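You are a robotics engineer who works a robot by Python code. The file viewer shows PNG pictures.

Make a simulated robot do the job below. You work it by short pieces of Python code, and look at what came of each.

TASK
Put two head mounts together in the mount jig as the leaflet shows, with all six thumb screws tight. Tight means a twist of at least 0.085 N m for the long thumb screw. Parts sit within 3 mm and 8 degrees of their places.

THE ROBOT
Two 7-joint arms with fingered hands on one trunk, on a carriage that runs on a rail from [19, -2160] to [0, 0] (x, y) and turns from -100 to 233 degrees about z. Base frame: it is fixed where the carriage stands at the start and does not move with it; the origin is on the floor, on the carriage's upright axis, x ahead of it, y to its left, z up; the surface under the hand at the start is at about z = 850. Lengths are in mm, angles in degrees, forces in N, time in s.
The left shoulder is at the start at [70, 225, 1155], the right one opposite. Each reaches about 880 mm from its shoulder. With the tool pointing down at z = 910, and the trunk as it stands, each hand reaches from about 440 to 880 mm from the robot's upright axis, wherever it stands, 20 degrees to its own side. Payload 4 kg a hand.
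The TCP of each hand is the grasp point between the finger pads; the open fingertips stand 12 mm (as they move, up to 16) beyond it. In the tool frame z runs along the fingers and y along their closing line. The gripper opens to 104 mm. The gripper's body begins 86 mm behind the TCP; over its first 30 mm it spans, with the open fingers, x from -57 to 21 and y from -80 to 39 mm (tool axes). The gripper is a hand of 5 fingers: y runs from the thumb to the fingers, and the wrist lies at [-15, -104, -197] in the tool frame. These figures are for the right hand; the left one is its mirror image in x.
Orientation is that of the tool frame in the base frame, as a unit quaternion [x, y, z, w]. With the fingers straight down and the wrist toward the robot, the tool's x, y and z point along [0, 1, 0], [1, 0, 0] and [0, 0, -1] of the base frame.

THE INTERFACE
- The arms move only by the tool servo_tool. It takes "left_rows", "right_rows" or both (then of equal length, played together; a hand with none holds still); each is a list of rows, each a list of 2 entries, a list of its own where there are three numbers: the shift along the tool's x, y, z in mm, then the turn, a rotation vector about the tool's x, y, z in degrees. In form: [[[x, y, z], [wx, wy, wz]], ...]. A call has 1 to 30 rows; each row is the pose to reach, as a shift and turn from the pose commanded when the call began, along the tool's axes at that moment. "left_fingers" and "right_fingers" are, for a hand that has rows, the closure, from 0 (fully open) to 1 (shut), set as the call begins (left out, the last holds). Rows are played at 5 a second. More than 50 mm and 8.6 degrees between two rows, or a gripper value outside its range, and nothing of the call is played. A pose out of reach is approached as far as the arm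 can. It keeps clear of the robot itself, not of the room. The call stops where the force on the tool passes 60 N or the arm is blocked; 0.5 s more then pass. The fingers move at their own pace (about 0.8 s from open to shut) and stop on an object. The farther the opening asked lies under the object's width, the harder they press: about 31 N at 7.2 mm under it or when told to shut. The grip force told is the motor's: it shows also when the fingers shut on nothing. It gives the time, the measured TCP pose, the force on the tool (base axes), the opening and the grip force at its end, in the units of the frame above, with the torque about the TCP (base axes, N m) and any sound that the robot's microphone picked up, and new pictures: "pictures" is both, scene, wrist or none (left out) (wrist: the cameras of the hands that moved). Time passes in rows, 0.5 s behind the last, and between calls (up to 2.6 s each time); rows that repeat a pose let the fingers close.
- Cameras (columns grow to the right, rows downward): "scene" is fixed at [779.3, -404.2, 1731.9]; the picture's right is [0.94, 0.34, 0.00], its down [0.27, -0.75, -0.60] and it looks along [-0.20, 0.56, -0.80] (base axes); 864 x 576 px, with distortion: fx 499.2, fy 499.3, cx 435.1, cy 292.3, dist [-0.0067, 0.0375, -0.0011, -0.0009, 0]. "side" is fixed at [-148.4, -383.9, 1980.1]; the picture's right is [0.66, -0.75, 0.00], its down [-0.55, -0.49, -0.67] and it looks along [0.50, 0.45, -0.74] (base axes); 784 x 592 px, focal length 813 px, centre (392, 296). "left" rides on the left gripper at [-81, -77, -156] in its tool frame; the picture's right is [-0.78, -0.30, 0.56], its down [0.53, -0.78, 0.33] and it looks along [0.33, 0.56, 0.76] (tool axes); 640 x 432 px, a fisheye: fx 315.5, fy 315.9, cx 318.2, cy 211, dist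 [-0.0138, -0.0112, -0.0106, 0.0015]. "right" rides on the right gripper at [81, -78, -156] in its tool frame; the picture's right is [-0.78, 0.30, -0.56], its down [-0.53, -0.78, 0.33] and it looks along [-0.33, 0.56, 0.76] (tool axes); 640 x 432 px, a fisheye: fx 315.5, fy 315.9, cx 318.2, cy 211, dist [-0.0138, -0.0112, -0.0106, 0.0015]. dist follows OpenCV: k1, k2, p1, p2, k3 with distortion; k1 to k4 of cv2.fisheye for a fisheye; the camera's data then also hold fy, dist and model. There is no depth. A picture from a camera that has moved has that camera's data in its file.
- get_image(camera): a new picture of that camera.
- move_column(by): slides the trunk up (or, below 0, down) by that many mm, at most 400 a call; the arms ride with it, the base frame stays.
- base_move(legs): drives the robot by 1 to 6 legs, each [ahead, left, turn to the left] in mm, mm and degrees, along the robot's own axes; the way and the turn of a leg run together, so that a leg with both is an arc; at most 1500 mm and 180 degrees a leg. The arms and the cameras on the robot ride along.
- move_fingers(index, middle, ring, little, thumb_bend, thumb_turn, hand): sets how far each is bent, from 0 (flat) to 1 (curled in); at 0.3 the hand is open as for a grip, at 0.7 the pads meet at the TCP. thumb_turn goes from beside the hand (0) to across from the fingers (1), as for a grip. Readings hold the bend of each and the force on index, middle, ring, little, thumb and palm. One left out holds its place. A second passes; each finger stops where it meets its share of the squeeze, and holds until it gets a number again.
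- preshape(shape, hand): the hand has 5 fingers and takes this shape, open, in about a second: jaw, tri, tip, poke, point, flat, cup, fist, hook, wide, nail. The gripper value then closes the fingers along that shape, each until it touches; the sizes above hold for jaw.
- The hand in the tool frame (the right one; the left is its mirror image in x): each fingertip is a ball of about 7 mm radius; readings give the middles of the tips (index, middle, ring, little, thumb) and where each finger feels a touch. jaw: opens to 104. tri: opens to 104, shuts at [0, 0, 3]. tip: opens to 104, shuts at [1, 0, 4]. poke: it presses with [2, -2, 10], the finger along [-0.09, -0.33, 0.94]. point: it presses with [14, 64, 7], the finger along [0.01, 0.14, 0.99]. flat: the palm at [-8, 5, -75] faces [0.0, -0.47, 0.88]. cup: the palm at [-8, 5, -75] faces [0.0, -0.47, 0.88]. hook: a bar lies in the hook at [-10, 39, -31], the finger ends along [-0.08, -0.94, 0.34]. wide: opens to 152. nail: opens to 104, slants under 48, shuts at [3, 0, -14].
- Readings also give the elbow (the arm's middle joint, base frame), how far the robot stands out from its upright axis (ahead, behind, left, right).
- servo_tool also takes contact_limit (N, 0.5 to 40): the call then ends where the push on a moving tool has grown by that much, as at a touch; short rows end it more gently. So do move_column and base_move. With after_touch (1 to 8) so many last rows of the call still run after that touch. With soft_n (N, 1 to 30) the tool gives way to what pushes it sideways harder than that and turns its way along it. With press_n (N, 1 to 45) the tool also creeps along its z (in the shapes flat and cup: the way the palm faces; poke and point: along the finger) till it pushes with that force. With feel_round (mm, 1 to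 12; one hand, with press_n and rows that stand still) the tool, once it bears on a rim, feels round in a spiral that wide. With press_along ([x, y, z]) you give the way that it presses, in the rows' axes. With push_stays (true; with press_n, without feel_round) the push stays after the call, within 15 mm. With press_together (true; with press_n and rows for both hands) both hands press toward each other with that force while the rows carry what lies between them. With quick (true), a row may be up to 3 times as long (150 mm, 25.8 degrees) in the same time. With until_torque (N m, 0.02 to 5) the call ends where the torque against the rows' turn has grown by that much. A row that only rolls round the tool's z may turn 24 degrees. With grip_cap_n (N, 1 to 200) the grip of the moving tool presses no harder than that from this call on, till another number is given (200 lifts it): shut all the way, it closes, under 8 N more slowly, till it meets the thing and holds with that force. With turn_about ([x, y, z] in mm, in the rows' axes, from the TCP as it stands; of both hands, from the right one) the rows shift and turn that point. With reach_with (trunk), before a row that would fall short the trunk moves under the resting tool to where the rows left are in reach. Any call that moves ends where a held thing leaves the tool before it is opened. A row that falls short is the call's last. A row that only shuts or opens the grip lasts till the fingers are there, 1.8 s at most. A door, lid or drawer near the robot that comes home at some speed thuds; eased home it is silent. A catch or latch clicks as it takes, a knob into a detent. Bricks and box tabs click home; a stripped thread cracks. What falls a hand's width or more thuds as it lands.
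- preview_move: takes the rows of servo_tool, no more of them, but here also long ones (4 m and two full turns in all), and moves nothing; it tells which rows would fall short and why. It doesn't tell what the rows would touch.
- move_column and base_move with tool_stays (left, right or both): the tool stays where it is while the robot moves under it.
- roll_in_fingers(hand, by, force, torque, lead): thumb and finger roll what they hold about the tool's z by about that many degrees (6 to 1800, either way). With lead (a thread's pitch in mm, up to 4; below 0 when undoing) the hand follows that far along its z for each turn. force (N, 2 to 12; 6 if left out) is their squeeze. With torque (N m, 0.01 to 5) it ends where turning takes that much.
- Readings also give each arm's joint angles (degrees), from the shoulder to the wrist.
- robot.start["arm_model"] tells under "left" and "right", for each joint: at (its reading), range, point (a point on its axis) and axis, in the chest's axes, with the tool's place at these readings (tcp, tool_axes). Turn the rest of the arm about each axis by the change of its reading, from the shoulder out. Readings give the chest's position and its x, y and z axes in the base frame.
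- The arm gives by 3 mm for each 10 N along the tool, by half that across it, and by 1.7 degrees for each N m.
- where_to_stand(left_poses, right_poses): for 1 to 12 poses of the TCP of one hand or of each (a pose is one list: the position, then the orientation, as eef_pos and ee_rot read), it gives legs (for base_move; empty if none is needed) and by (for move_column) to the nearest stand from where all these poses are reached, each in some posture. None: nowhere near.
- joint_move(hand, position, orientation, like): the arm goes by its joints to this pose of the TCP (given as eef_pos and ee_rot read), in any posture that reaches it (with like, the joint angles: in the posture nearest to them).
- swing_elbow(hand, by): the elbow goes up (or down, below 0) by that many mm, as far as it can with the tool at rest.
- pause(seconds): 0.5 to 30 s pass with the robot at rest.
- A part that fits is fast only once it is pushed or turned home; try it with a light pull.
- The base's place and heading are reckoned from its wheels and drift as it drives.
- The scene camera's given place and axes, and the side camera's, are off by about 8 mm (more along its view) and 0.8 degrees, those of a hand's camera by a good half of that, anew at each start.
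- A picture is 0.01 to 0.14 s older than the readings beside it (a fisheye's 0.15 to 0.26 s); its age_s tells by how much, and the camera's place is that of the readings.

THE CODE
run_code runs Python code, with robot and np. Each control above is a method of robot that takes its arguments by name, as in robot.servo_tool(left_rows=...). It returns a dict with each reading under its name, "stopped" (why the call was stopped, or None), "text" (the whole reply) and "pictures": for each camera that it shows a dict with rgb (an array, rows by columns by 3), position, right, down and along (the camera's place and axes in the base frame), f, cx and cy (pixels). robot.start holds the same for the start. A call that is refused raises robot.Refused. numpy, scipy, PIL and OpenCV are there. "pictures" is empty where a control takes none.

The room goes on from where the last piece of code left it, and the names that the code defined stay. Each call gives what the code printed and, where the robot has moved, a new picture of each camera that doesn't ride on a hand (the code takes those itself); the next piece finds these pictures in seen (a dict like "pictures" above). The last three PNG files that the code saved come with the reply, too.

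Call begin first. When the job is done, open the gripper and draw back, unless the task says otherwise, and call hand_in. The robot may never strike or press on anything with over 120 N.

Request:
begin()

```text
The code runs in /workdir/runs/start0.
time: 0.0
left_eef_pos: [381.7, 451.0, 1191.3]
left_ee_rot: [0.707, 0.707, 0.0, 0.0]
left_wrist_force: [-0.9, -0.2, 0.7]
left_wrist_torque: [0.01, 0.02, -0.01]
left_opening: 103.6
left_grip_force: 0.0
left_shape: jaw
left_bend: [0.3, 0.3, 0.3, 0.3, 0.3, 0.97]
left_finger forces: [0.0, 0.0, 0.1, 0.1, 0.0, 0.0]
left_fingertips: [[-5.9, 57.2, 3.1], [11.7, 58.6, 4.4], [28.7, 60.2, 0.0], [43.1, 56.9, -19.2], [0.2, -58.9, 2.2]]
left_joint angles: [29.8, 84.4, 22.4, 113.7, 91.0, -106.1, 22.5]
left_elbow: [99.9, 562.6, 1142.1]
right_eef_pos: [520.9, 8.0, 1115.9]
right_ee_rot: [0.707, 0.707, 0.0, -0.001]
right_wrist_force: [-1.0, -0.2, 0.0]
right_wrist_torque: [0.0, 0.0, 0.0]
right_opening: 103.7
right_grip_force: 0.1
right_shape: jaw
right_bend: [0.3, 0.3, 0.3, 0.3, 0.3, 0.97]
right_finger forces: [0.0, 0.0, 0.0, 0.0, 0.0, 0.1]
right_fingertips: [[6.4, 58.2, 3.0], [-10.8, 59.6, 4.0], [-28.0, 59.1, 0.2], [-42.6, 57.0, -19.1], [-0.1, -59.7, 2.0]]
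right_joint angles: [113.6, 20.0, -88.9, 103.8, -103.1, 89.6, -96.2]
right_elbow: [367.8, -322.3, 1287.0]
trunk travel left (down, up): [-650.0, 290.0]
robot x, y, heading: [-0.7, -0.2, -0.2]
stands out: [597.0, 228.0, 630.0, 2381.0]
chest position: [0.4, 0.1, 1154.9]
chest axes: [[1.0, 0.0, 0.0], [0.0, 1.0, 0.0], [0.0, 0.0, 1.0]]
at 0 s; pictures: scene, side
```

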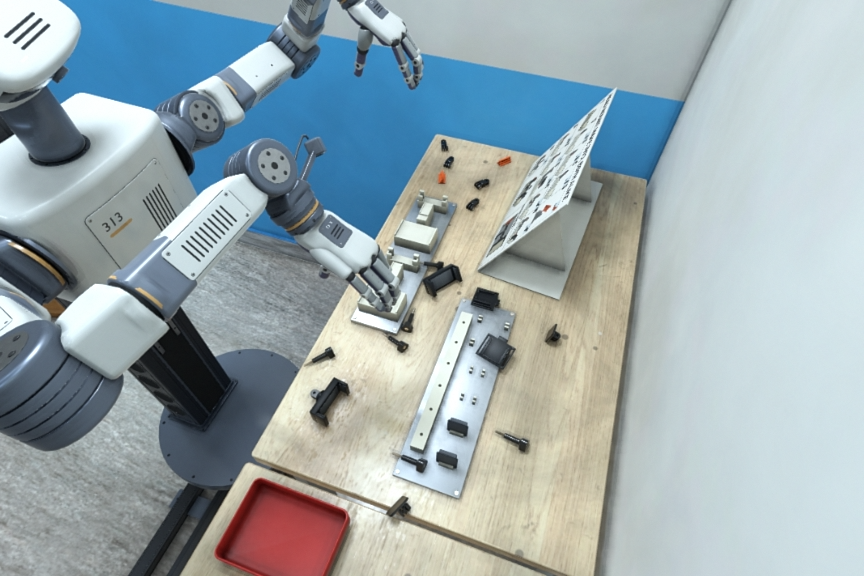

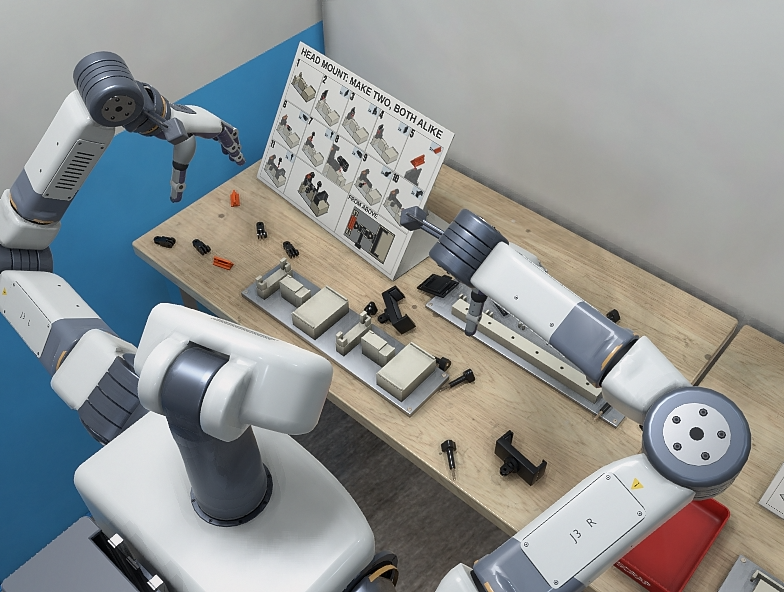

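```python
import numpy as np, cv2, json
from PIL import Image
print(robot.start.keys())
print(robot.start['arm_model'])
for c in ['left','right']:
    r=robot.get_image(camera=c)
    print(r['text'])
    p=r['pictures'][c]
    print({k:v for k,v in p.items() if k!='rgb'})
    Image.fromarray(p['rgb']).save(f'{c}.png')
p=robot.start['pictures']['side']
print({k:v for k,v in p.items() if k!='rgb'})
im=Image.fromarray(p['rgb']).crop((240,30,480,300)).resize((960,1080),Image.LANCZOS); im.save('z.png')
```

```text
dict_keys(['stopped', 'text', 'time', 'left_eef_pos', 'left_ee_rot', 'left_wrist_force', 'left_wrist_torque', 'left_opening', 'left_grip_force', 'left_shape', 'left_bend', 'left_finger forces', 'left_fingertips', 'left_joint angles', 'left_elbow', 'right_eef_pos', 'right_ee_rot', 'right_wrist_force', 'right_wrist_torque', 'right_opening', 'right_grip_force', 'right_shape', 'right_bend', 'right_finger forces', 'right_fingertips', 'right_joint angles', 'right_elbow', 'trunk travel left (down, up)', 'robot x, y, heading', 'stands out', 'chest position', 'chest axes', 'pictures', 'arm_model'])
{'left': {'at': [29.76, 84.42, 22.41, 113.74, 90.98, -106.07, 22.46], 'range': [[-66.0, 170.0], [-23.0, 147.0], [-147.0, 147.0], [2.0, 144.0], [-164.0, 164.0], [-115.0, 115.0], [-172.0, 172.0]], 'point': [[70.0, 155.0, 0.0], [70.0, 225.0, 0.0], [74.9, 326.5, -8.6], [98.7, 564.1, -12.9], [160.1, 545.1, 69.3], [278.2, 465.3, 233.7], [311.3, 465.3, 189.7]], 'axis': [[0.0, -1.0, 0.0], [0.8681, 0.0, 0.4964], [-0.0482, -0.9953, 0.0843], [0.7876, -0.0898, -0.6096], [-0.5429, 0.3667, -0.7555], [-0.3048, -0.9243, -0.2296], [-0.6017, 0.0, 0.7987]], 'slides': [False, False, False, False, False, False, False], 'tcp': [382.6, 450.3, 36.4], 'tool_axes': [[-0.0004, 1.0, -0.0003], [1.0, 0.0004,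 -0.0001], [-0.0001, -0.0003, -1.0]]}, 'right': {'at': [113.55, 19.99, -88.92, 103.85, -103.11, 89.59, -96.22], 'range': [[-66.0, 170.0], [-23.0, 147.0], [-147.0, 147.0], [2.0, 144.0], [-164.0, 164.0], [-115.0, 115.0], [-172.0, 172.0]], 'point': [[70.0, -155.0, 0.0], [70.0, -225.0, 0.0], [157.8, -259.9, 38.3], [369.0, -322.5, 130.8], [396.5, -222.8, 144.9], [416.2, -6.5, 157.9], [449.3, -6.5, 113.9]], 'axis': [[0.0, -1.0, 0.0], [0.3996, 0.0, -0.9167], [0.8614, -0.3419, 0.3755], [-0.4055, -0.0178, 0.9139], [0.0907, 0.9941, 0.0596], [-0.7939, 0.1083, -0.5983], [0.6018, 0.0001, -0.7986]], 'slides': [False, False, False, False, False, False, False], 'tcp': [520.7, 8.5, -39.4], 'tool_axes': [[-0.0001, 1.0, 0.0001], [1.0, 0.0001, 0.0], [0.0, 0.0001, -1.0]]}}
taken
{'position': array([ 306.7,  368.9, 1347.1]), 'right': array([-0.2958, -0.7759, -0.5571]), 'down': array([-0.7778,  0.5343, -0.3311]), 'along': array([ 0.5545,  0.3354, -0.7615]), 'f': 315.5, 'cx': 318.2, 'cy': 211.0, 'fy': 315.9, 'dist': array([-0.0138, -0.0112, -0.0106,  0.0015]), 'model': 'fisheye', 'age_s': 0.159}
taken
{'position': array([ 444.9,   90.1, 1270.7]), 'right': array([ 0.2965, -0.7766,  0.5557]), 'down': array([-0.7765, -0.5348, -0.3331]), 'along': array([ 0.556 , -0.3328, -0.7617]), 'f': 315.5, 'cx': 318.2, 'cy': 211.0, 'fy': 315.9, 'dist': array([-0.0138, -0.0112, -0.0106,  0.0015]), 'model': 'fisheye', 'age_s': 0.21}
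{'position': array([-148.4, -383.9, 1980.1]), 'right': array([ 0.6648, -0.747 ,  0.    ]), 'down': array([-0.5545, -0.4935, -0.67  ]), 'along': array([ 0.5005,  0.4455, -0.7423]), 'f': 813.3, 'cx': 392.0, 'cy': 296.0, 'age_s': 0.082}
at 0 s; pictures: left.png, right.png, z.png
```

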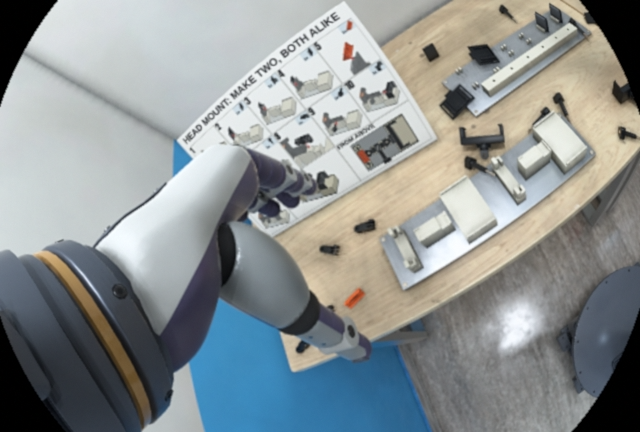

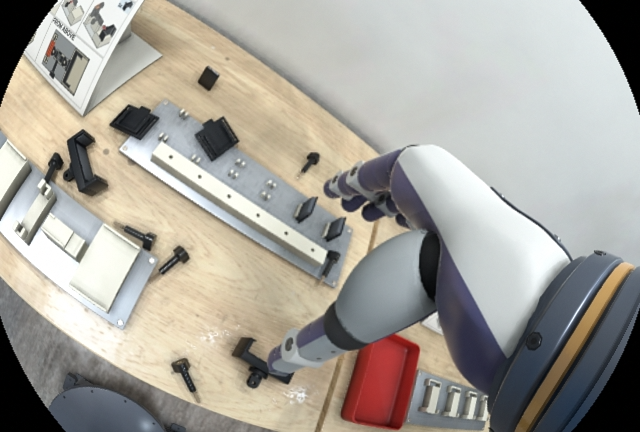

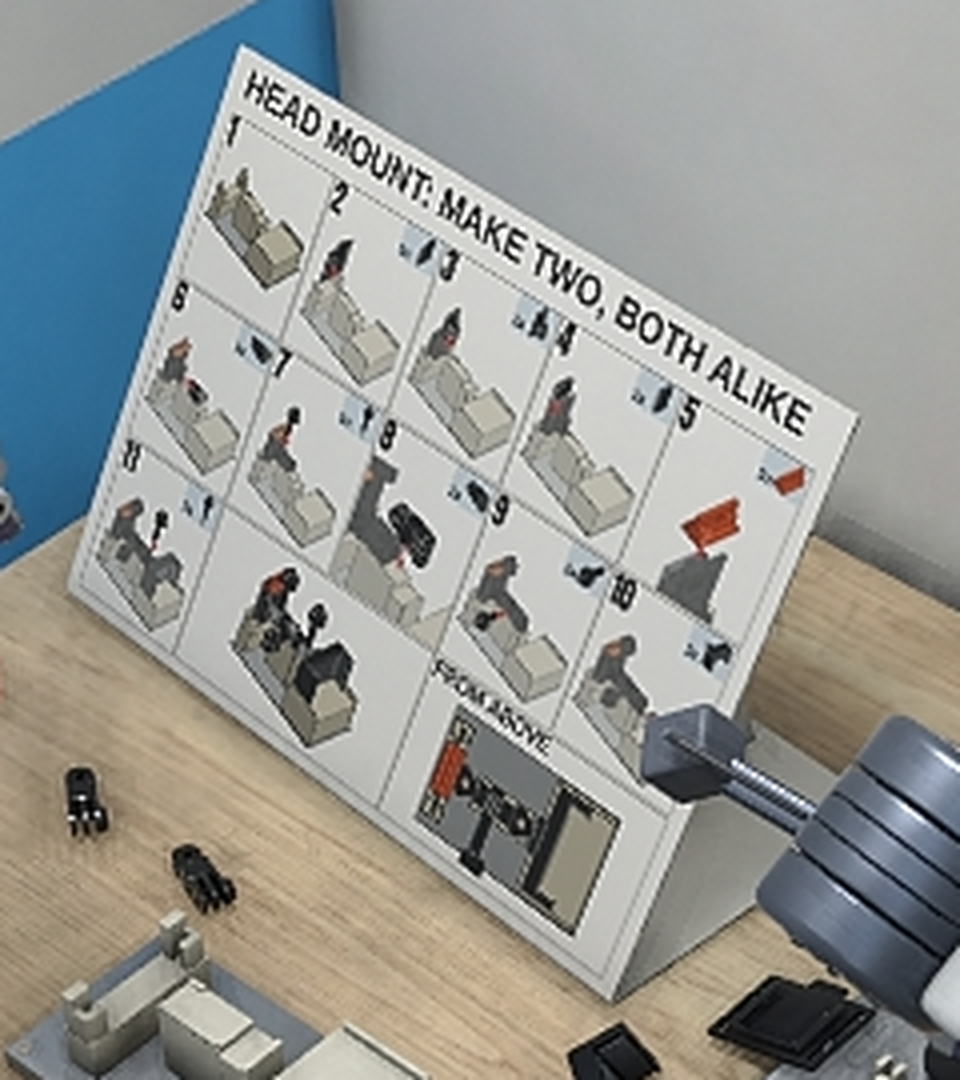

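```python
import time
from scipy.spatial.transform import Rotation as Rot
np.set_printoptions(precision=3, suppress=True, linewidth=160)
S={}  # last state
def upd(r):
    for k,v in r.items():
        if k not in('pictures','text'): S[k]=v
    return r
upd(robot.start)
def pose(h):
    return np.array(S[h+'_eef_pos'],float), Rot.from_quat(S[h+'_ee_rot']).as_matrix()
def camR(p): return np.stack([p['right'],p['down'],p['along']],1)
def proj(p,X):
    X=np.atleast_2d(np.array(X,float)); Y=(X-p['position'])@camR(p)
    fx=p['f']; fy=p.get('fy',fx)
    if p.get('model')=='fisheye':
        r=np.hypot(Y[:,0],Y[:,1]); th=np.arctan2(r,Y[:,2]); k=p['dist']
        td=th*(1+k[0]*th**2+k[1]*th**4+k[2]*th**6+k[3]*th**8)
        s=td/np.maximum(r,1e-9)
        return np.stack([fx*Y[:,0]*s+p['cx'],fy*Y[:,1]*s+p['cy']],1)
    x=Y[:,0]/Y[:,2]; y=Y[:,1]/Y[:,2]
    if 'dist' in p:
        k1,k2,p1,p2,k3=p['dist']; r2=x*x+y*y; d=1+k1*r2+k2*r2*r2+k3*r2**3
        x,y=x*d+2*p1*x*y+p2*(r2+2*x*x), y*d+p1*(r2+2*y*y)+2*p2*x*y
    return np.stack([fx*x+p['cx'],fy*y+p['cy']],1)
def ray(p,uv):
    uv=np.atleast_2d(np.array(uv,float)); fx=p['f']; fy=p.get('fy',fx)
    x=(uv[:,0]-p['cx'])/fx; y=(uv[:,1]-p['cy'])/fy
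    if p.get('model')=='fisheye':
        td=np.hypot(x,y); th=td.copy(); k=p['dist']
        for i in range(20):
            th=td/(1+k[0]*th**2+k[1]*th**4+k[2]*th**6+k[3]*th**8)
        s=np.sin(th)/np.maximum(td,1e-9)
        d=np.stack([x*s,y*s,np.cos(th)],1)
    else:
        if 'dist' in p:
            q=cv2.undistortPoints(uv.reshape(-1,1,2),np.array([[fx,0,p['cx']],[0,fy,p['cy']],[0,0,1]]),np.array(p['dist'],float)).reshape(-1,2); x,y=q[:,0],q[:,1]
        d=np.stack([x,y,np.ones_like(x)],1); d/=np.linalg.norm(d,axis=1,keepdims=True)
    return d@camR(p).T
def hit(p,uv,z=850):
    d=ray(p,uv); t=(z-p['position'][2])/d[:,2]
    return p['position']+d*t[:,None]
def tri(obs):
    A=np.zeros((3,3)); b=np.zeros(3)
    for p,uv in obs:
        d=ray(p,uv)[0]; M=np.eye(3)-np.outer(d,d); A+=M; b+=M@p['position']
    X=np.linalg.solve(A,b)
    return X,[np.round(proj(p,X)[0]-np.array(uv),1).tolist() for p,uv in obs]
def rect(p,O,ex,ey,w,h,s):
    # picture of plane O+u*ex+v*ey, u in 0..w, v in 0..h, s px/mm
    u,v=np.meshgrid(np.arange(int(w*s))/s,np.arange(int(h*s))/s)
    X=np.array(O,float)+u[...,None]*np.array(ex,float)+v[...,None]*np.array(ey,float)
    q=proj(p,X.reshape(-1,3)).reshape(u.shape+(2,)).astype(np.float32)
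    return cv2.remap(p['rgb'],q[...,0],q[...,1],cv2.INTER_CUBIC)
def save(a,n): Image.fromarray(a).save(n if n.endswith('.png') else n+'.png')
sc=robot.start['pictures']['scene']; sd=robot.start['pictures']['side']
for a,b in [((615,88),(455,131)),((478,270),(393,279)),((436,135),(133,244))]:
    print(tri([(sc,a),(sd,b)]))
print(hit(sd,[(258,177),(393,279)]))
print(hit(sc,[(436,135),(252,456),(646,180),(597,575)]))
```

```text
(array([ 764.226,  297.905, 1248.005]), [[-38.6, 49.0], [-2.2, -54.6]])
(array([631.273, 303.175, 867.293]), [[1.3, -2.8], [1.7, 3.2]])
(array([369.593, 757.058, 853.187]), [[1.1, -2.6], [1.5, 3.7]])
[[679.704 740.09  850.   ]
 [647.482 321.966 850.   ]]
[[ 369.108  748.676  850.   ]
 [ 374.313 -234.264  850.   ]
 [ 958.252  753.109  850.   ]
 [ 977.481 -213.903  850.   ]]
at 0 s; pictures: none, as the robot has not moved
```

```python
L0=robot.get_image(camera='left')['pictures']['left']; R0=robot.get_image(camera='right')['pictures']['right']
print(tri([(sc,(615,88)),(sd,(301,42))]))
print(tri([(sc,(577,203)),(sd,(455,131)),(L0,(346,2))]))
print(tri([(sc,(478,270)),(sd,(393,279)),(L0,(437,140)),(R0,(82,114))]))
def rows_to(h,P,Rm,step=40,ang=7.5,nmin=1,P0=None,R0_=None):
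    if P0 is None: P0,R0_=pose(h)
    d=R0_.T@(np.array(P,float)-P0); w=Rot.from_matrix(R0_.T@Rm).as_rotvec(degrees=True)
    n=int(max(nmin,np.ceil(np.linalg.norm(d)/step),np.ceil(np.linalg.norm(w)/ang)))
    return [[(d*i/n).tolist(),(w*i/n).tolist()] for i in range(1,n+1)]
def brief(h,r=None):
    P,Rm=pose(h)
    print(h,'pos',P,'F',S[h+'_wrist_force'],'T',S[h+'_wrist_torque'],'open',S[h+'_opening'],'grip',S[h+'_grip_force'],'ff',S[h+'_finger forces'],'stop',S.get('stopped'))
def servo(h,rows,fing=None,**kw):
    a={h+'_rows':rows}
    if fing is not None: a[h+'_fingers']=fing
    kw.setdefault('pictures','none')
    r=robot.servo_tool(**a,**kw); upd(r); S['text']=r['text']; return r
def goto(h,P,Rm=None,step=40,ang=7.5,fing=None,nmin=1,quiet=False,**kw):
    if Rm is None: Rm=pose(h)[1]
    for it in range(4):
        rows=rows_to(h,P,Rm,step,ang,nmin)
        r=servo(h,rows[:30],fing,**kw)
        if len(rows)<=30 or r['stopped']: break
    P1,R1=pose(h)
    e=np.linalg.norm(P1-np.array(P)); ea=np.degrees(Rot.from_matrix(R1.T@Rm).magnitude())
    if not quiet or r['stopped'] or e>3: 
        print('goto err %.1f mm %.1f deg'%(e,ea),end=' '); brief(h)
    return r
def prev(h,P,Rm):
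    r=robot.preview_move(**{h+'_rows':rows_to(h,P,Rm,step=100,ang=15)})
    return r['text']
def img(c):
    r=robot.get_image(camera=c); return r['pictures'][c]
RD=np.array([[0,1,0],[1,0,0],[0,0,-1.]]).T
def Rz(a): return Rot.from_euler('z',a,degrees=True).as_matrix()
def Ry(a): return Rot.from_euler('y',a,degrees=True).as_matrix()
def Rx(a): return Rot.from_euler('x',a,degrees=True).as_matrix()
CAMP={'left':np.array([-81,-77,-156.]),'right':np.array([81,-78,-156.])}
for h,p in(('left',L0),('right',R0)):
    P,Rm=pose(h); print(Rm.T@(p['position']-P)); print(Rm.T@camR(p))
```

```text
(array([ 811.323,  708.476, 1117.159]), [[2.2, -4.0], [1.0, 4.5]])
(array([ 792.688,  302.063, 1115.264]), [[-1.2, -0.7], [1.9, 3.9], [-4.6, -0.9]])
(array([635.368, 309.334, 866.571]), [[3.8, -4.2], [0.7, 0.7], [1.6, -0.4], [-0.1, 5.7]])
[ -82.1  -75.  -155.8]
[[-0.776  0.534  0.335]
 [-0.296 -0.778  0.555]
 [ 0.557  0.331  0.762]]
[  82.319  -76.219 -154.576]
[[-0.776 -0.535 -0.334]
 [ 0.296 -0.776  0.557]
 [-0.557  0.333  0.76 ]]
at 0 s; pictures: none, as the robot has not moved
```

```python
CAMP={'left':np.array([-82.1,-75,-155.8]),'right':np.array([82.3,-76.2,-154.6])}
Rm=Ry(-25)@RD
print(Rm)
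cam=np.array([490,500,1140.]); P=cam-Rm@CAMP['left']; print(P)
print(prev('left',P,Rm))
goto('left',P,Rm)
L1=img('left'); save(L1['rgb'],'a')
A=np.array([811.3,708.5,1117]);B=np.array([792.7,302,1115.3]);C=np.array([640,312,858.])
ex=(B-A)/np.linalg.norm(B-A); ey=C-B; ey-=ex*(ey@ex); ey/=np.linalg.norm(ey)
LO,Lex,Ley=A-20*ex-20*ey,ex,ey
save(rect(L1,LO,ex,ey,460,340,3),'b')
```

```text
[[ 0.     0.906  0.423]
 [ 1.     0.     0.   ]
 [ 0.     0.423 -0.906]]
[ 623.817  582.1   1030.494]
every row is in reach
left fingertips at the last pose, as now bent (base frame): [[679.0, 575.0, 1052.0], [680.0, 592.0, 1052.0], [679.0, 609.0, 1056.0], [668.0, 624.0, 1072.0], [572.0, 581.0, 1004.0]]
goto err 1.7 mm 0.4 deg left pos [ 624.6  581.3 1029.2] F [-1.0, 0.8, -0.8] T [-0.02, -0.04, -0.01] open 103.8 grip 0.0 ff [0.1, 0.1, 0.0, 0.0, 0.0, 0.0] stop None
at 2 s; pictures: scene, side, a.png, b.png
```

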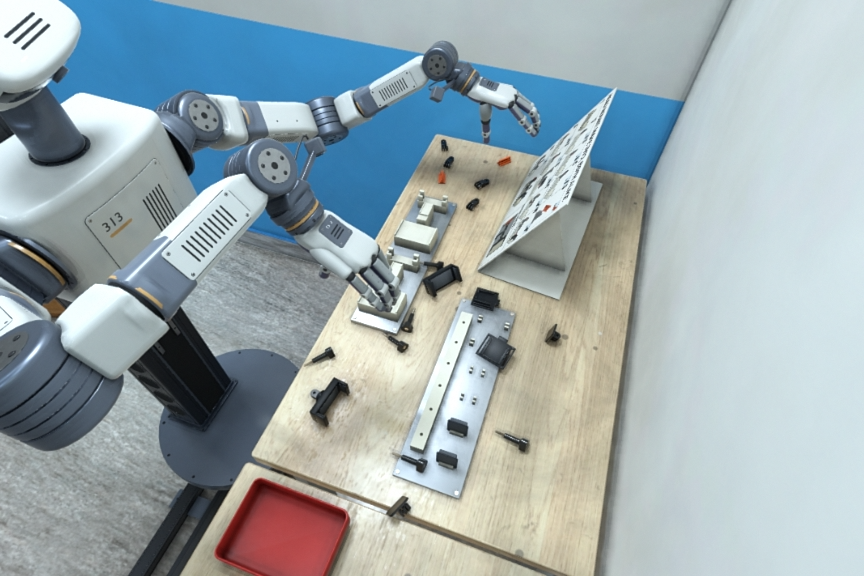

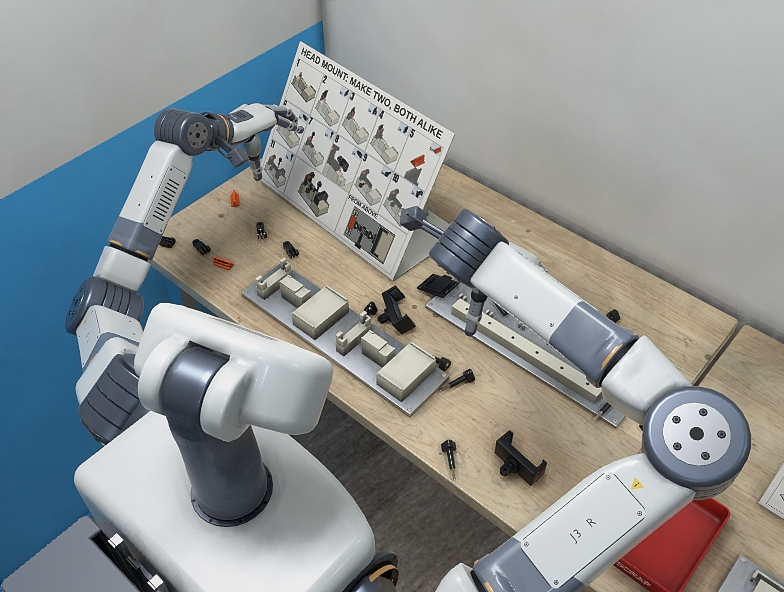

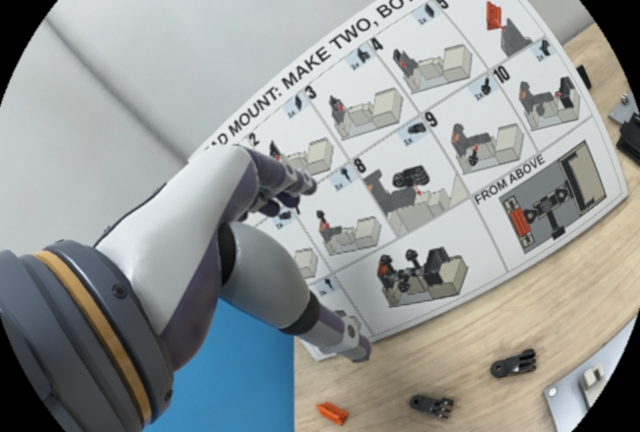

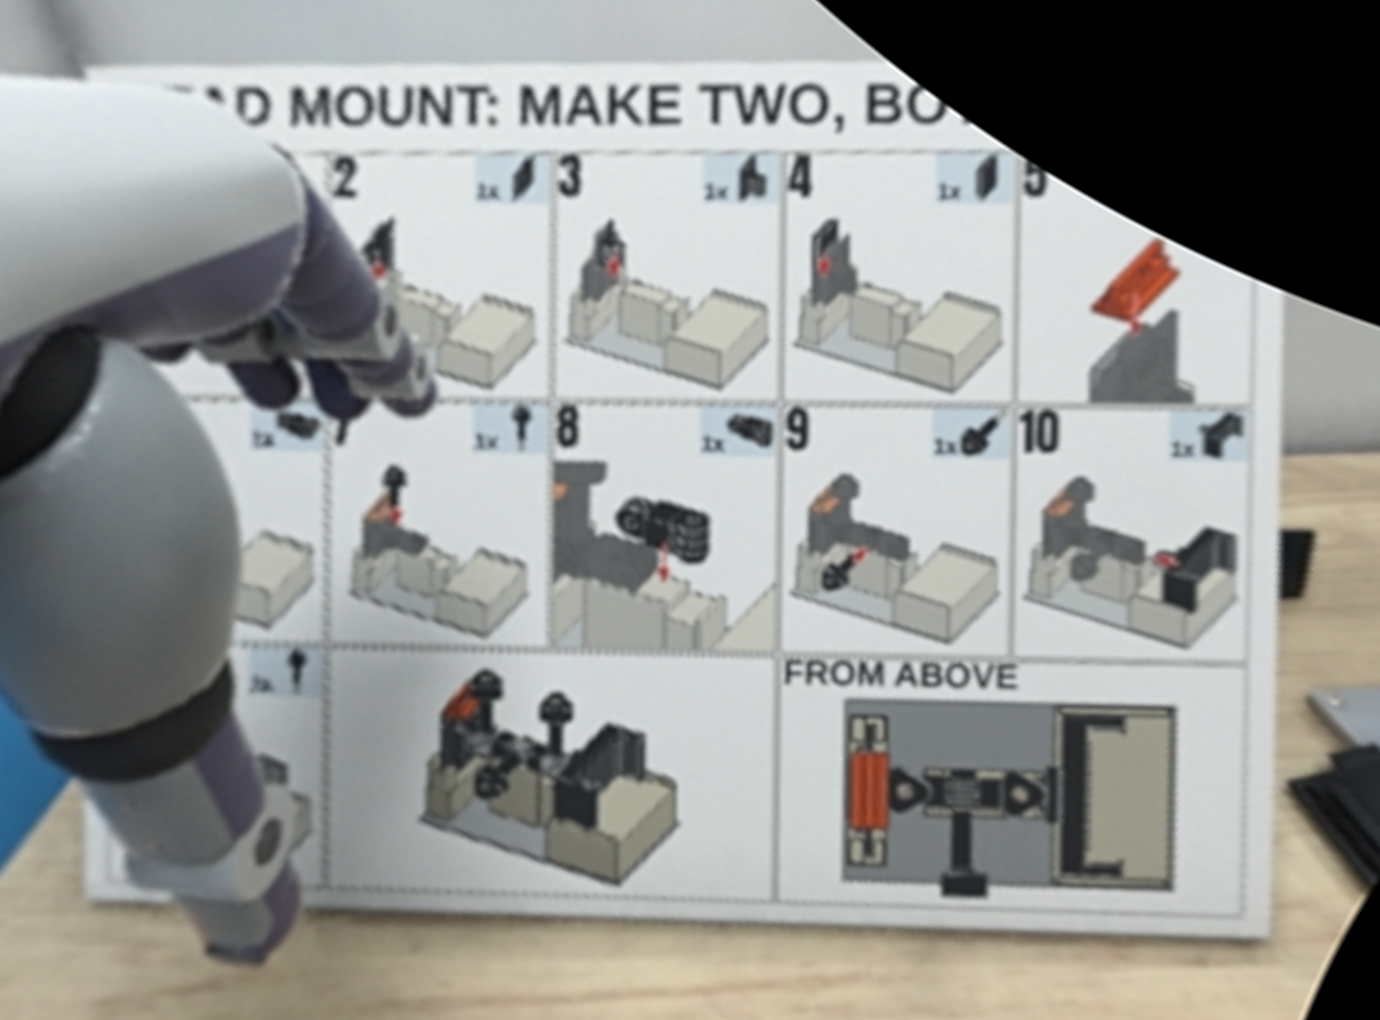

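```python
print(S['left_elbow'],S['left_joint angles'])
# refine plane
print(tri([(L0,(437,140)),(L1,(628,197))]))
print(tri([(sd,(258,177)),(L1,(316,361))]))
goto('left',[570,582,1060])
upd(robot.preshape(shape='fist',hand='left')); print(S['left_fingertips'])
L2=img('left'); save(L2['rgb'],'a')
save(rect(L2,LO,Lex,Ley,460,340,3),'b')
```

```text
[179.3, 511.0, 1005.1] [30.9, 56.5, 8.9, 80.4, 63.1, -62.0, -14.9]
(array([645.133, 310.99 , 855.168]), [[-0.3, -0.2], [0.4, 0.3]])
(array([634.99 , 674.153, 917.633]), [[1.3, -1.5], [0.9, 3.8]])
goto err 1.7 mm 0.2 deg left pos [ 569.   581.  1060.9] F [0.2, -0.3, -0.6] T [-0.01, -0.03, 0.02] open 103.8 grip 0.0 ff [0.1, 0.1, 0.0, 0.0, 0.1, 0.1] stop None
[[-5.5, -6.7, -54.6], [9.1, -8.3, -52.1], [24.9, -10.1, -59.1], [35.8, -10.2, -61.4], [-21.2, 21.0, -18.8]]
at 5 s; pictures: scene, side, a.png, b.png
```

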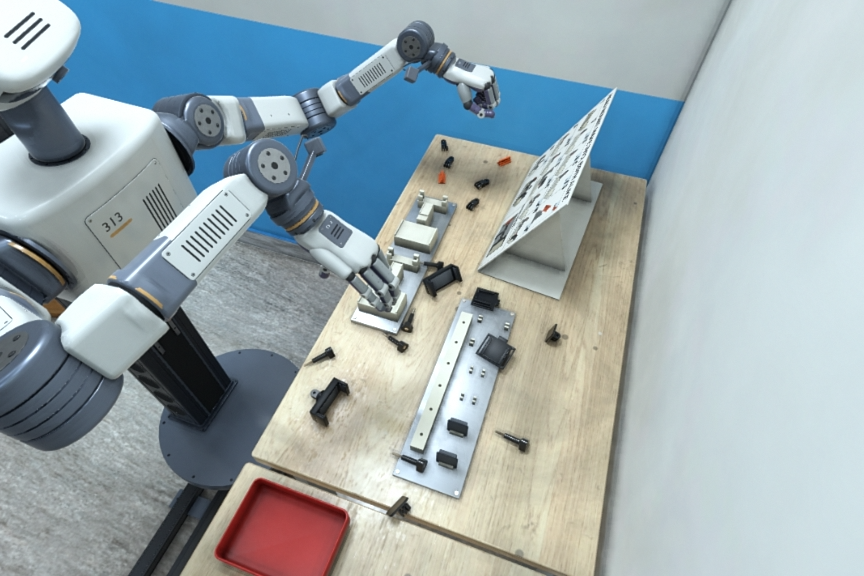

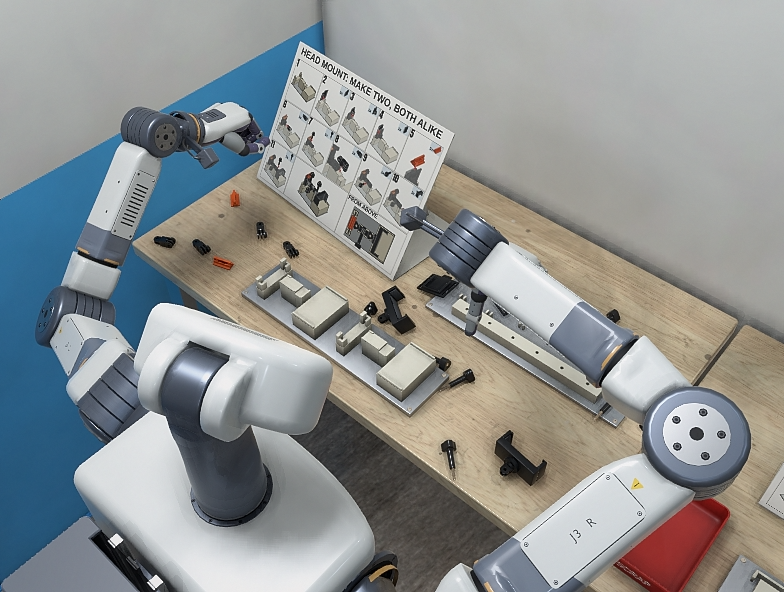

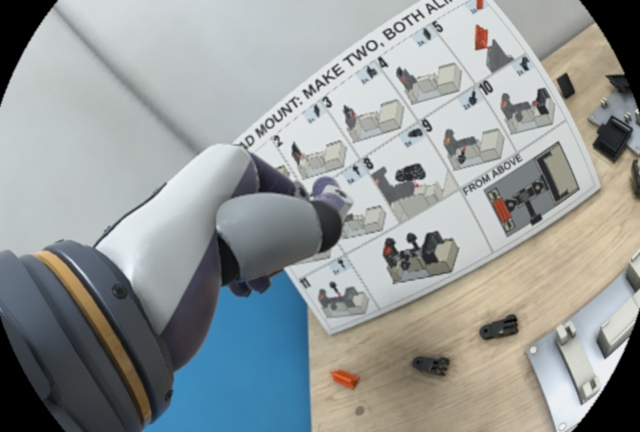

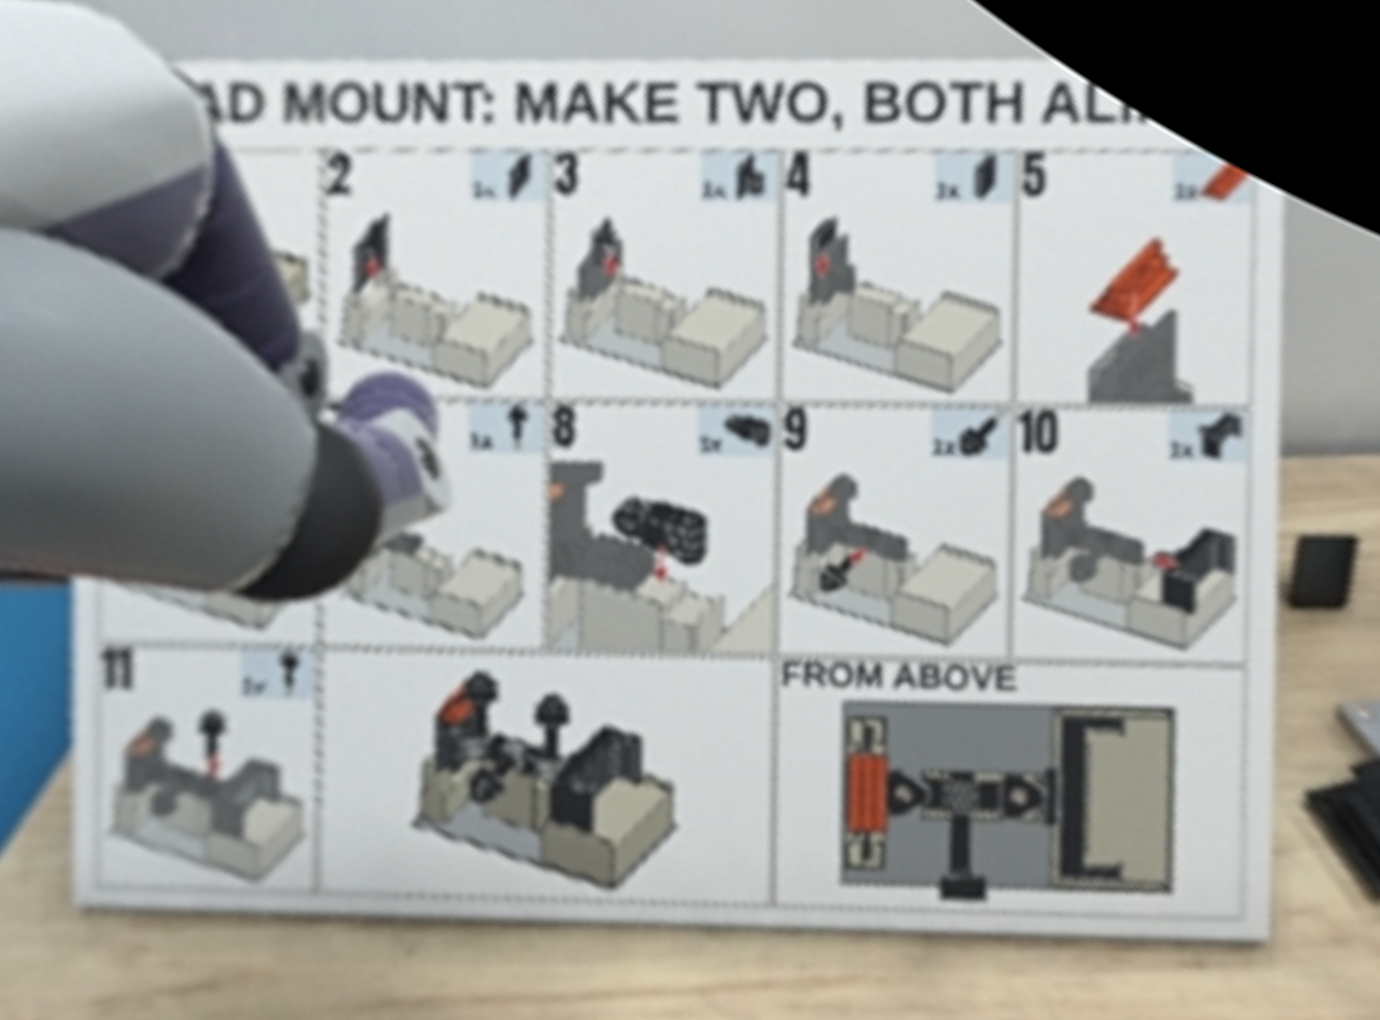

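```python
def match(pa,pb,O,ex,ey,w,h,s=1.5):
    a=cv2.cvtColor(rect(pa,O,ex,ey,w,h,s),cv2.COLOR_RGB2GRAY); b=cv2.cvtColor(rect(pb,O,ex,ey,w,h,s),cv2.COLOR_RGB2GRAY)
    sift=cv2.SIFT_create(); ka,da=sift.detectAndCompute(a,None); kb,db=sift.detectAndCompute(b,None)
    out=[]
    for m,n in cv2.BFMatcher().knnMatch(da,db,k=2):
        if m.distance<0.75*n.distance:
            qa=np.array(ka[m.queryIdx].pt)/s; qb=np.array(kb[m.trainIdx].pt)/s
            if np.linalg.norm(qa-qb)<20:
                out.append((proj(pa,O+qa[0]*ex+qa[1]*ey)[0],proj(pb,O+qb[0]*ex+qb[1]*ey)[0]))
    return out
pts=[]
for pa,pb in((L0,L1),(L0,L2)):
    for a,b in match(pa,pb,LO+30*Lex+30*Ley,Lex,Ley,390,270):
        X,e=tri([(pa,a),(pb,b)])
        if np.abs(e).max()<1.5: pts.append(X)
pts=np.array(pts); print(len(pts))
c=pts.mean(0); n=np.linalg.svd(pts-c)[2][2]; 
for i in range(3):
    k=np.abs((pts-c)@n)<max(2*np.std((pts-c)@n),2); pts=pts[k]; c=pts.mean(0); n=np.linalg.svd(pts-c)[2][2]
if n[0]>0:n=-n
print(c,n,np.std((pts-c)@n),len(pts))
def hitp(p,uv,c,n):
    d=ray(p,uv); t=((c-p['position'])@n)/(d@n); return p['position']+d*t[:,None]
print(hitp(L2,[(331,335),(600,190)],c,n), hitp(L0,[(346,2),(177,141),(437,140)],c,n))
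Lc,Ln=c,n
```

```text
264
[ 739.18   433.219 1002.384] [-0.873  0.056  0.484] 1.5267586593910403 233
[[678.083 719.385 859.097]
 [648.09  311.981 851.975]] [[ 790.194  297.024 1110.168]
 [ 817.917  706.232 1112.984]
 [ 647.386  310.307  850.897]]
at 5 s; pictures: none, as the robot has not moved
```

```python
TL=np.array([817.9,706.2,1113]);TR=np.array([790.2,297,1110.2]);BR=np.array([647.7,311,851.4])
Lex=(TR-TL)/np.linalg.norm(TR-TL); Ley=BR-TR; Ley-=Lex*(Ley@Lex); Ley/=np.linalg.norm(Ley); LO=TL
print(np.linalg.norm(TR-TL),np.linalg.norm(BR-TR))
box=np.array([[x,y,z] for x in(-28,58) for y in(-52,41) for z in(-129,-12)],float)
def leafpose(u,v,Rm,clear=20):
    T=LO+u*Lex+v*Ley
    dist=max(((box-CAMP['left'])@Rm.T)@(-Ln))+clear
    cam=T+Ln*dist
    return cam-Rm@CAMP['left'],dist
Rm=Rz(20)@Ry(-45)@RD
for u,v in[(90,80),(210,80),(330,80),(330,170),(210,170),(90,170)]:
    P,d=leafpose(u,v,Rm); 
    pp=dict(L2); pp['position']=P+Rm@CAMP['left']; C=Rm@pose('left')[1].T@camR(L2); pp['right'],pp['down'],pp['along']=C.T
    print(P,d,proj(pp,LO+u*Lex+v*Ley), (P+box@Rm.T)[:,2].min(), prev('left',P,Rm)[:200].split('\n')[0])
```

```text
410.1460349680343 295.7696569967921
[ 760.723  761.275 1061.588] 157.7682176316863 [[565.092 189.66 ]] 1033.3036034203435 left hand would fall short: row 3 (row 3: the arm is stretched; short by 24.0 mm and 3.0 degrees; no clear posture reaches the last pose from here; with reach_with the robot looks for a place from whi
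[ 752.618  641.552 1060.769] 157.7682176316863 [[565.092 189.66 ]] 1032.4843830174784 every row is in reach
[ 744.514  521.828 1059.949] 157.7682176316863 [[565.092 189.66 ]] 1031.6651626146136 every row is in reach
[701.098 525.306 981.191] 157.7682176316863 [[565.092 189.66 ]] 952.9063484959794 every row is in reach
[709.202 645.029 982.01 ] 157.7682176316863 [[565.092 189.66 ]] 953.7255688988442 every row is in reach
[717.307 764.753 982.829] 157.7682176316863 [[565.092 189.66 ]] 954.5447893017093 every row is in reach
at 5 s; pictures: scene, side
```

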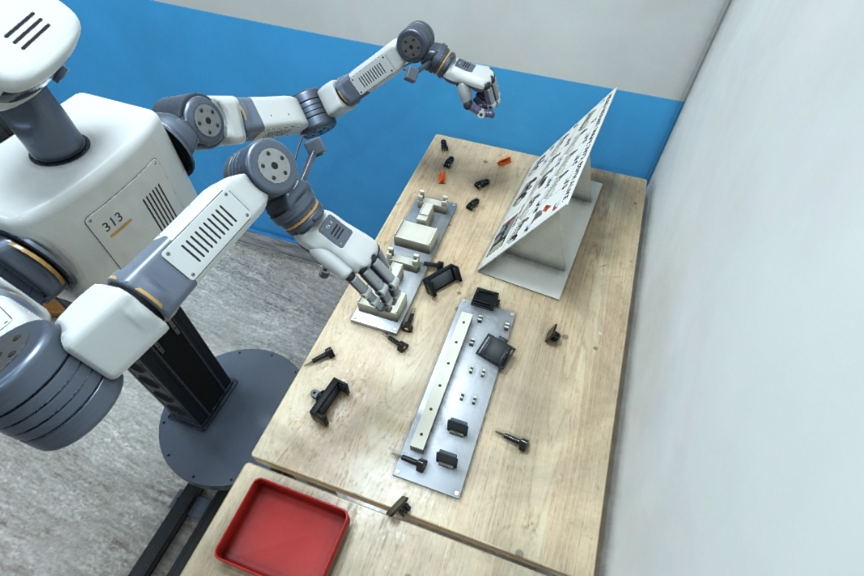

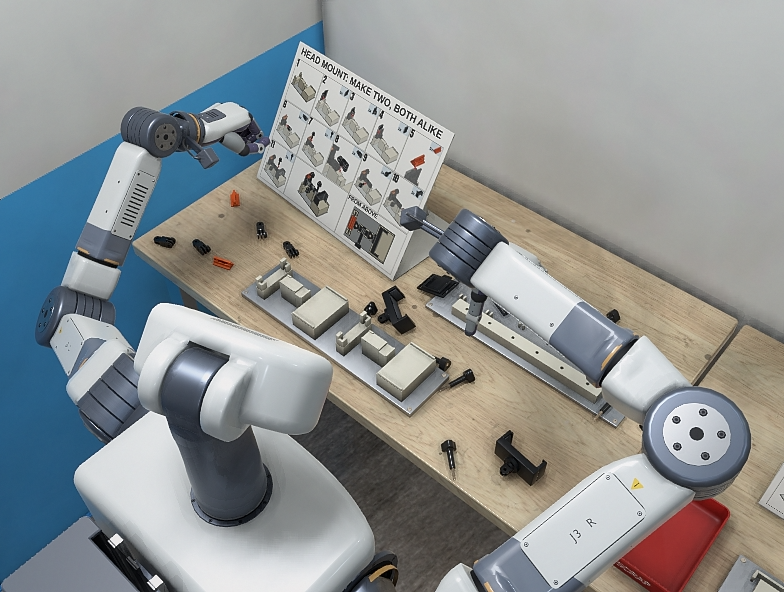

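```python
Rm=Rz(15)@Ry(-45)@RD
LV={}
P,d=leafpose(210,75,Rm,60); goto('left',P,Rm)
for u,v in[(210,75),(120,75),(310,75)]:
    P,d=leafpose(u,v,Rm,18); goto('left',P,Rm,step=25); print(S['left_elbow']); LV[(u,v)]=img('left')
def leafcrop(p,u0,v0,w,h,s=6): return rect(p,LO+u0*Lex+v0*Ley,Lex,Ley,w,h,s)
save(leafcrop(LV[(120,75)],0,20,180,170,7),'a')
save(leafcrop(LV[(210,75)],130,20,190,170,7),'b')
save(leafcrop(LV[(310,75)],230,20,180,170,7),'c')
```

```text
goto err 4.1 mm 0.3 deg left pos [ 723.9  633.6 1092.8] F [-0.1, 0.2, 0.2] T [-0.02, 0.04, -0.01] open 96.1 grip 0.1 ff [0.1, 0.1, 0.0, 0.0, 0.0, 0.1] stop None
goto err 2.3 mm 0.6 deg left pos [ 760.3  631.2 1066.4] F [0.4, 0.4, 0.5] T [-0.01, 0.0, 0.0] open 96.1 grip 0.1 ff [0.1, 0.1, 0.0, 0.0, 0.0, 0.1] stop None
[280.2, 456.0, 1022.0]
goto err 7.6 mm 0.2 deg left pos [ 766.4  712.6 1067.7] F [-0.6, -0.1, -0.5] T [0.02, 0.02, -0.03] open 96.1 grip 0.0 ff [0.0, 0.0, 0.1, 0.0, 0.0, 0.0] stop None
[320.4, 455.7, 1129.5]
goto err 2.0 mm 0.2 deg left pos [ 751.4  530.1 1067.9] F [-0.2, -0.1, 0.2] T [-0.01, 0.05, 0.02] open 96.1 grip 0.1 ff [0.0, 0.0, 0.1, 0.0, 0.1, 0.0] stop None
[267.6, 439.9, 981.1]
at 10 s; pictures: scene, side, a.png, b.png, c.png
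```

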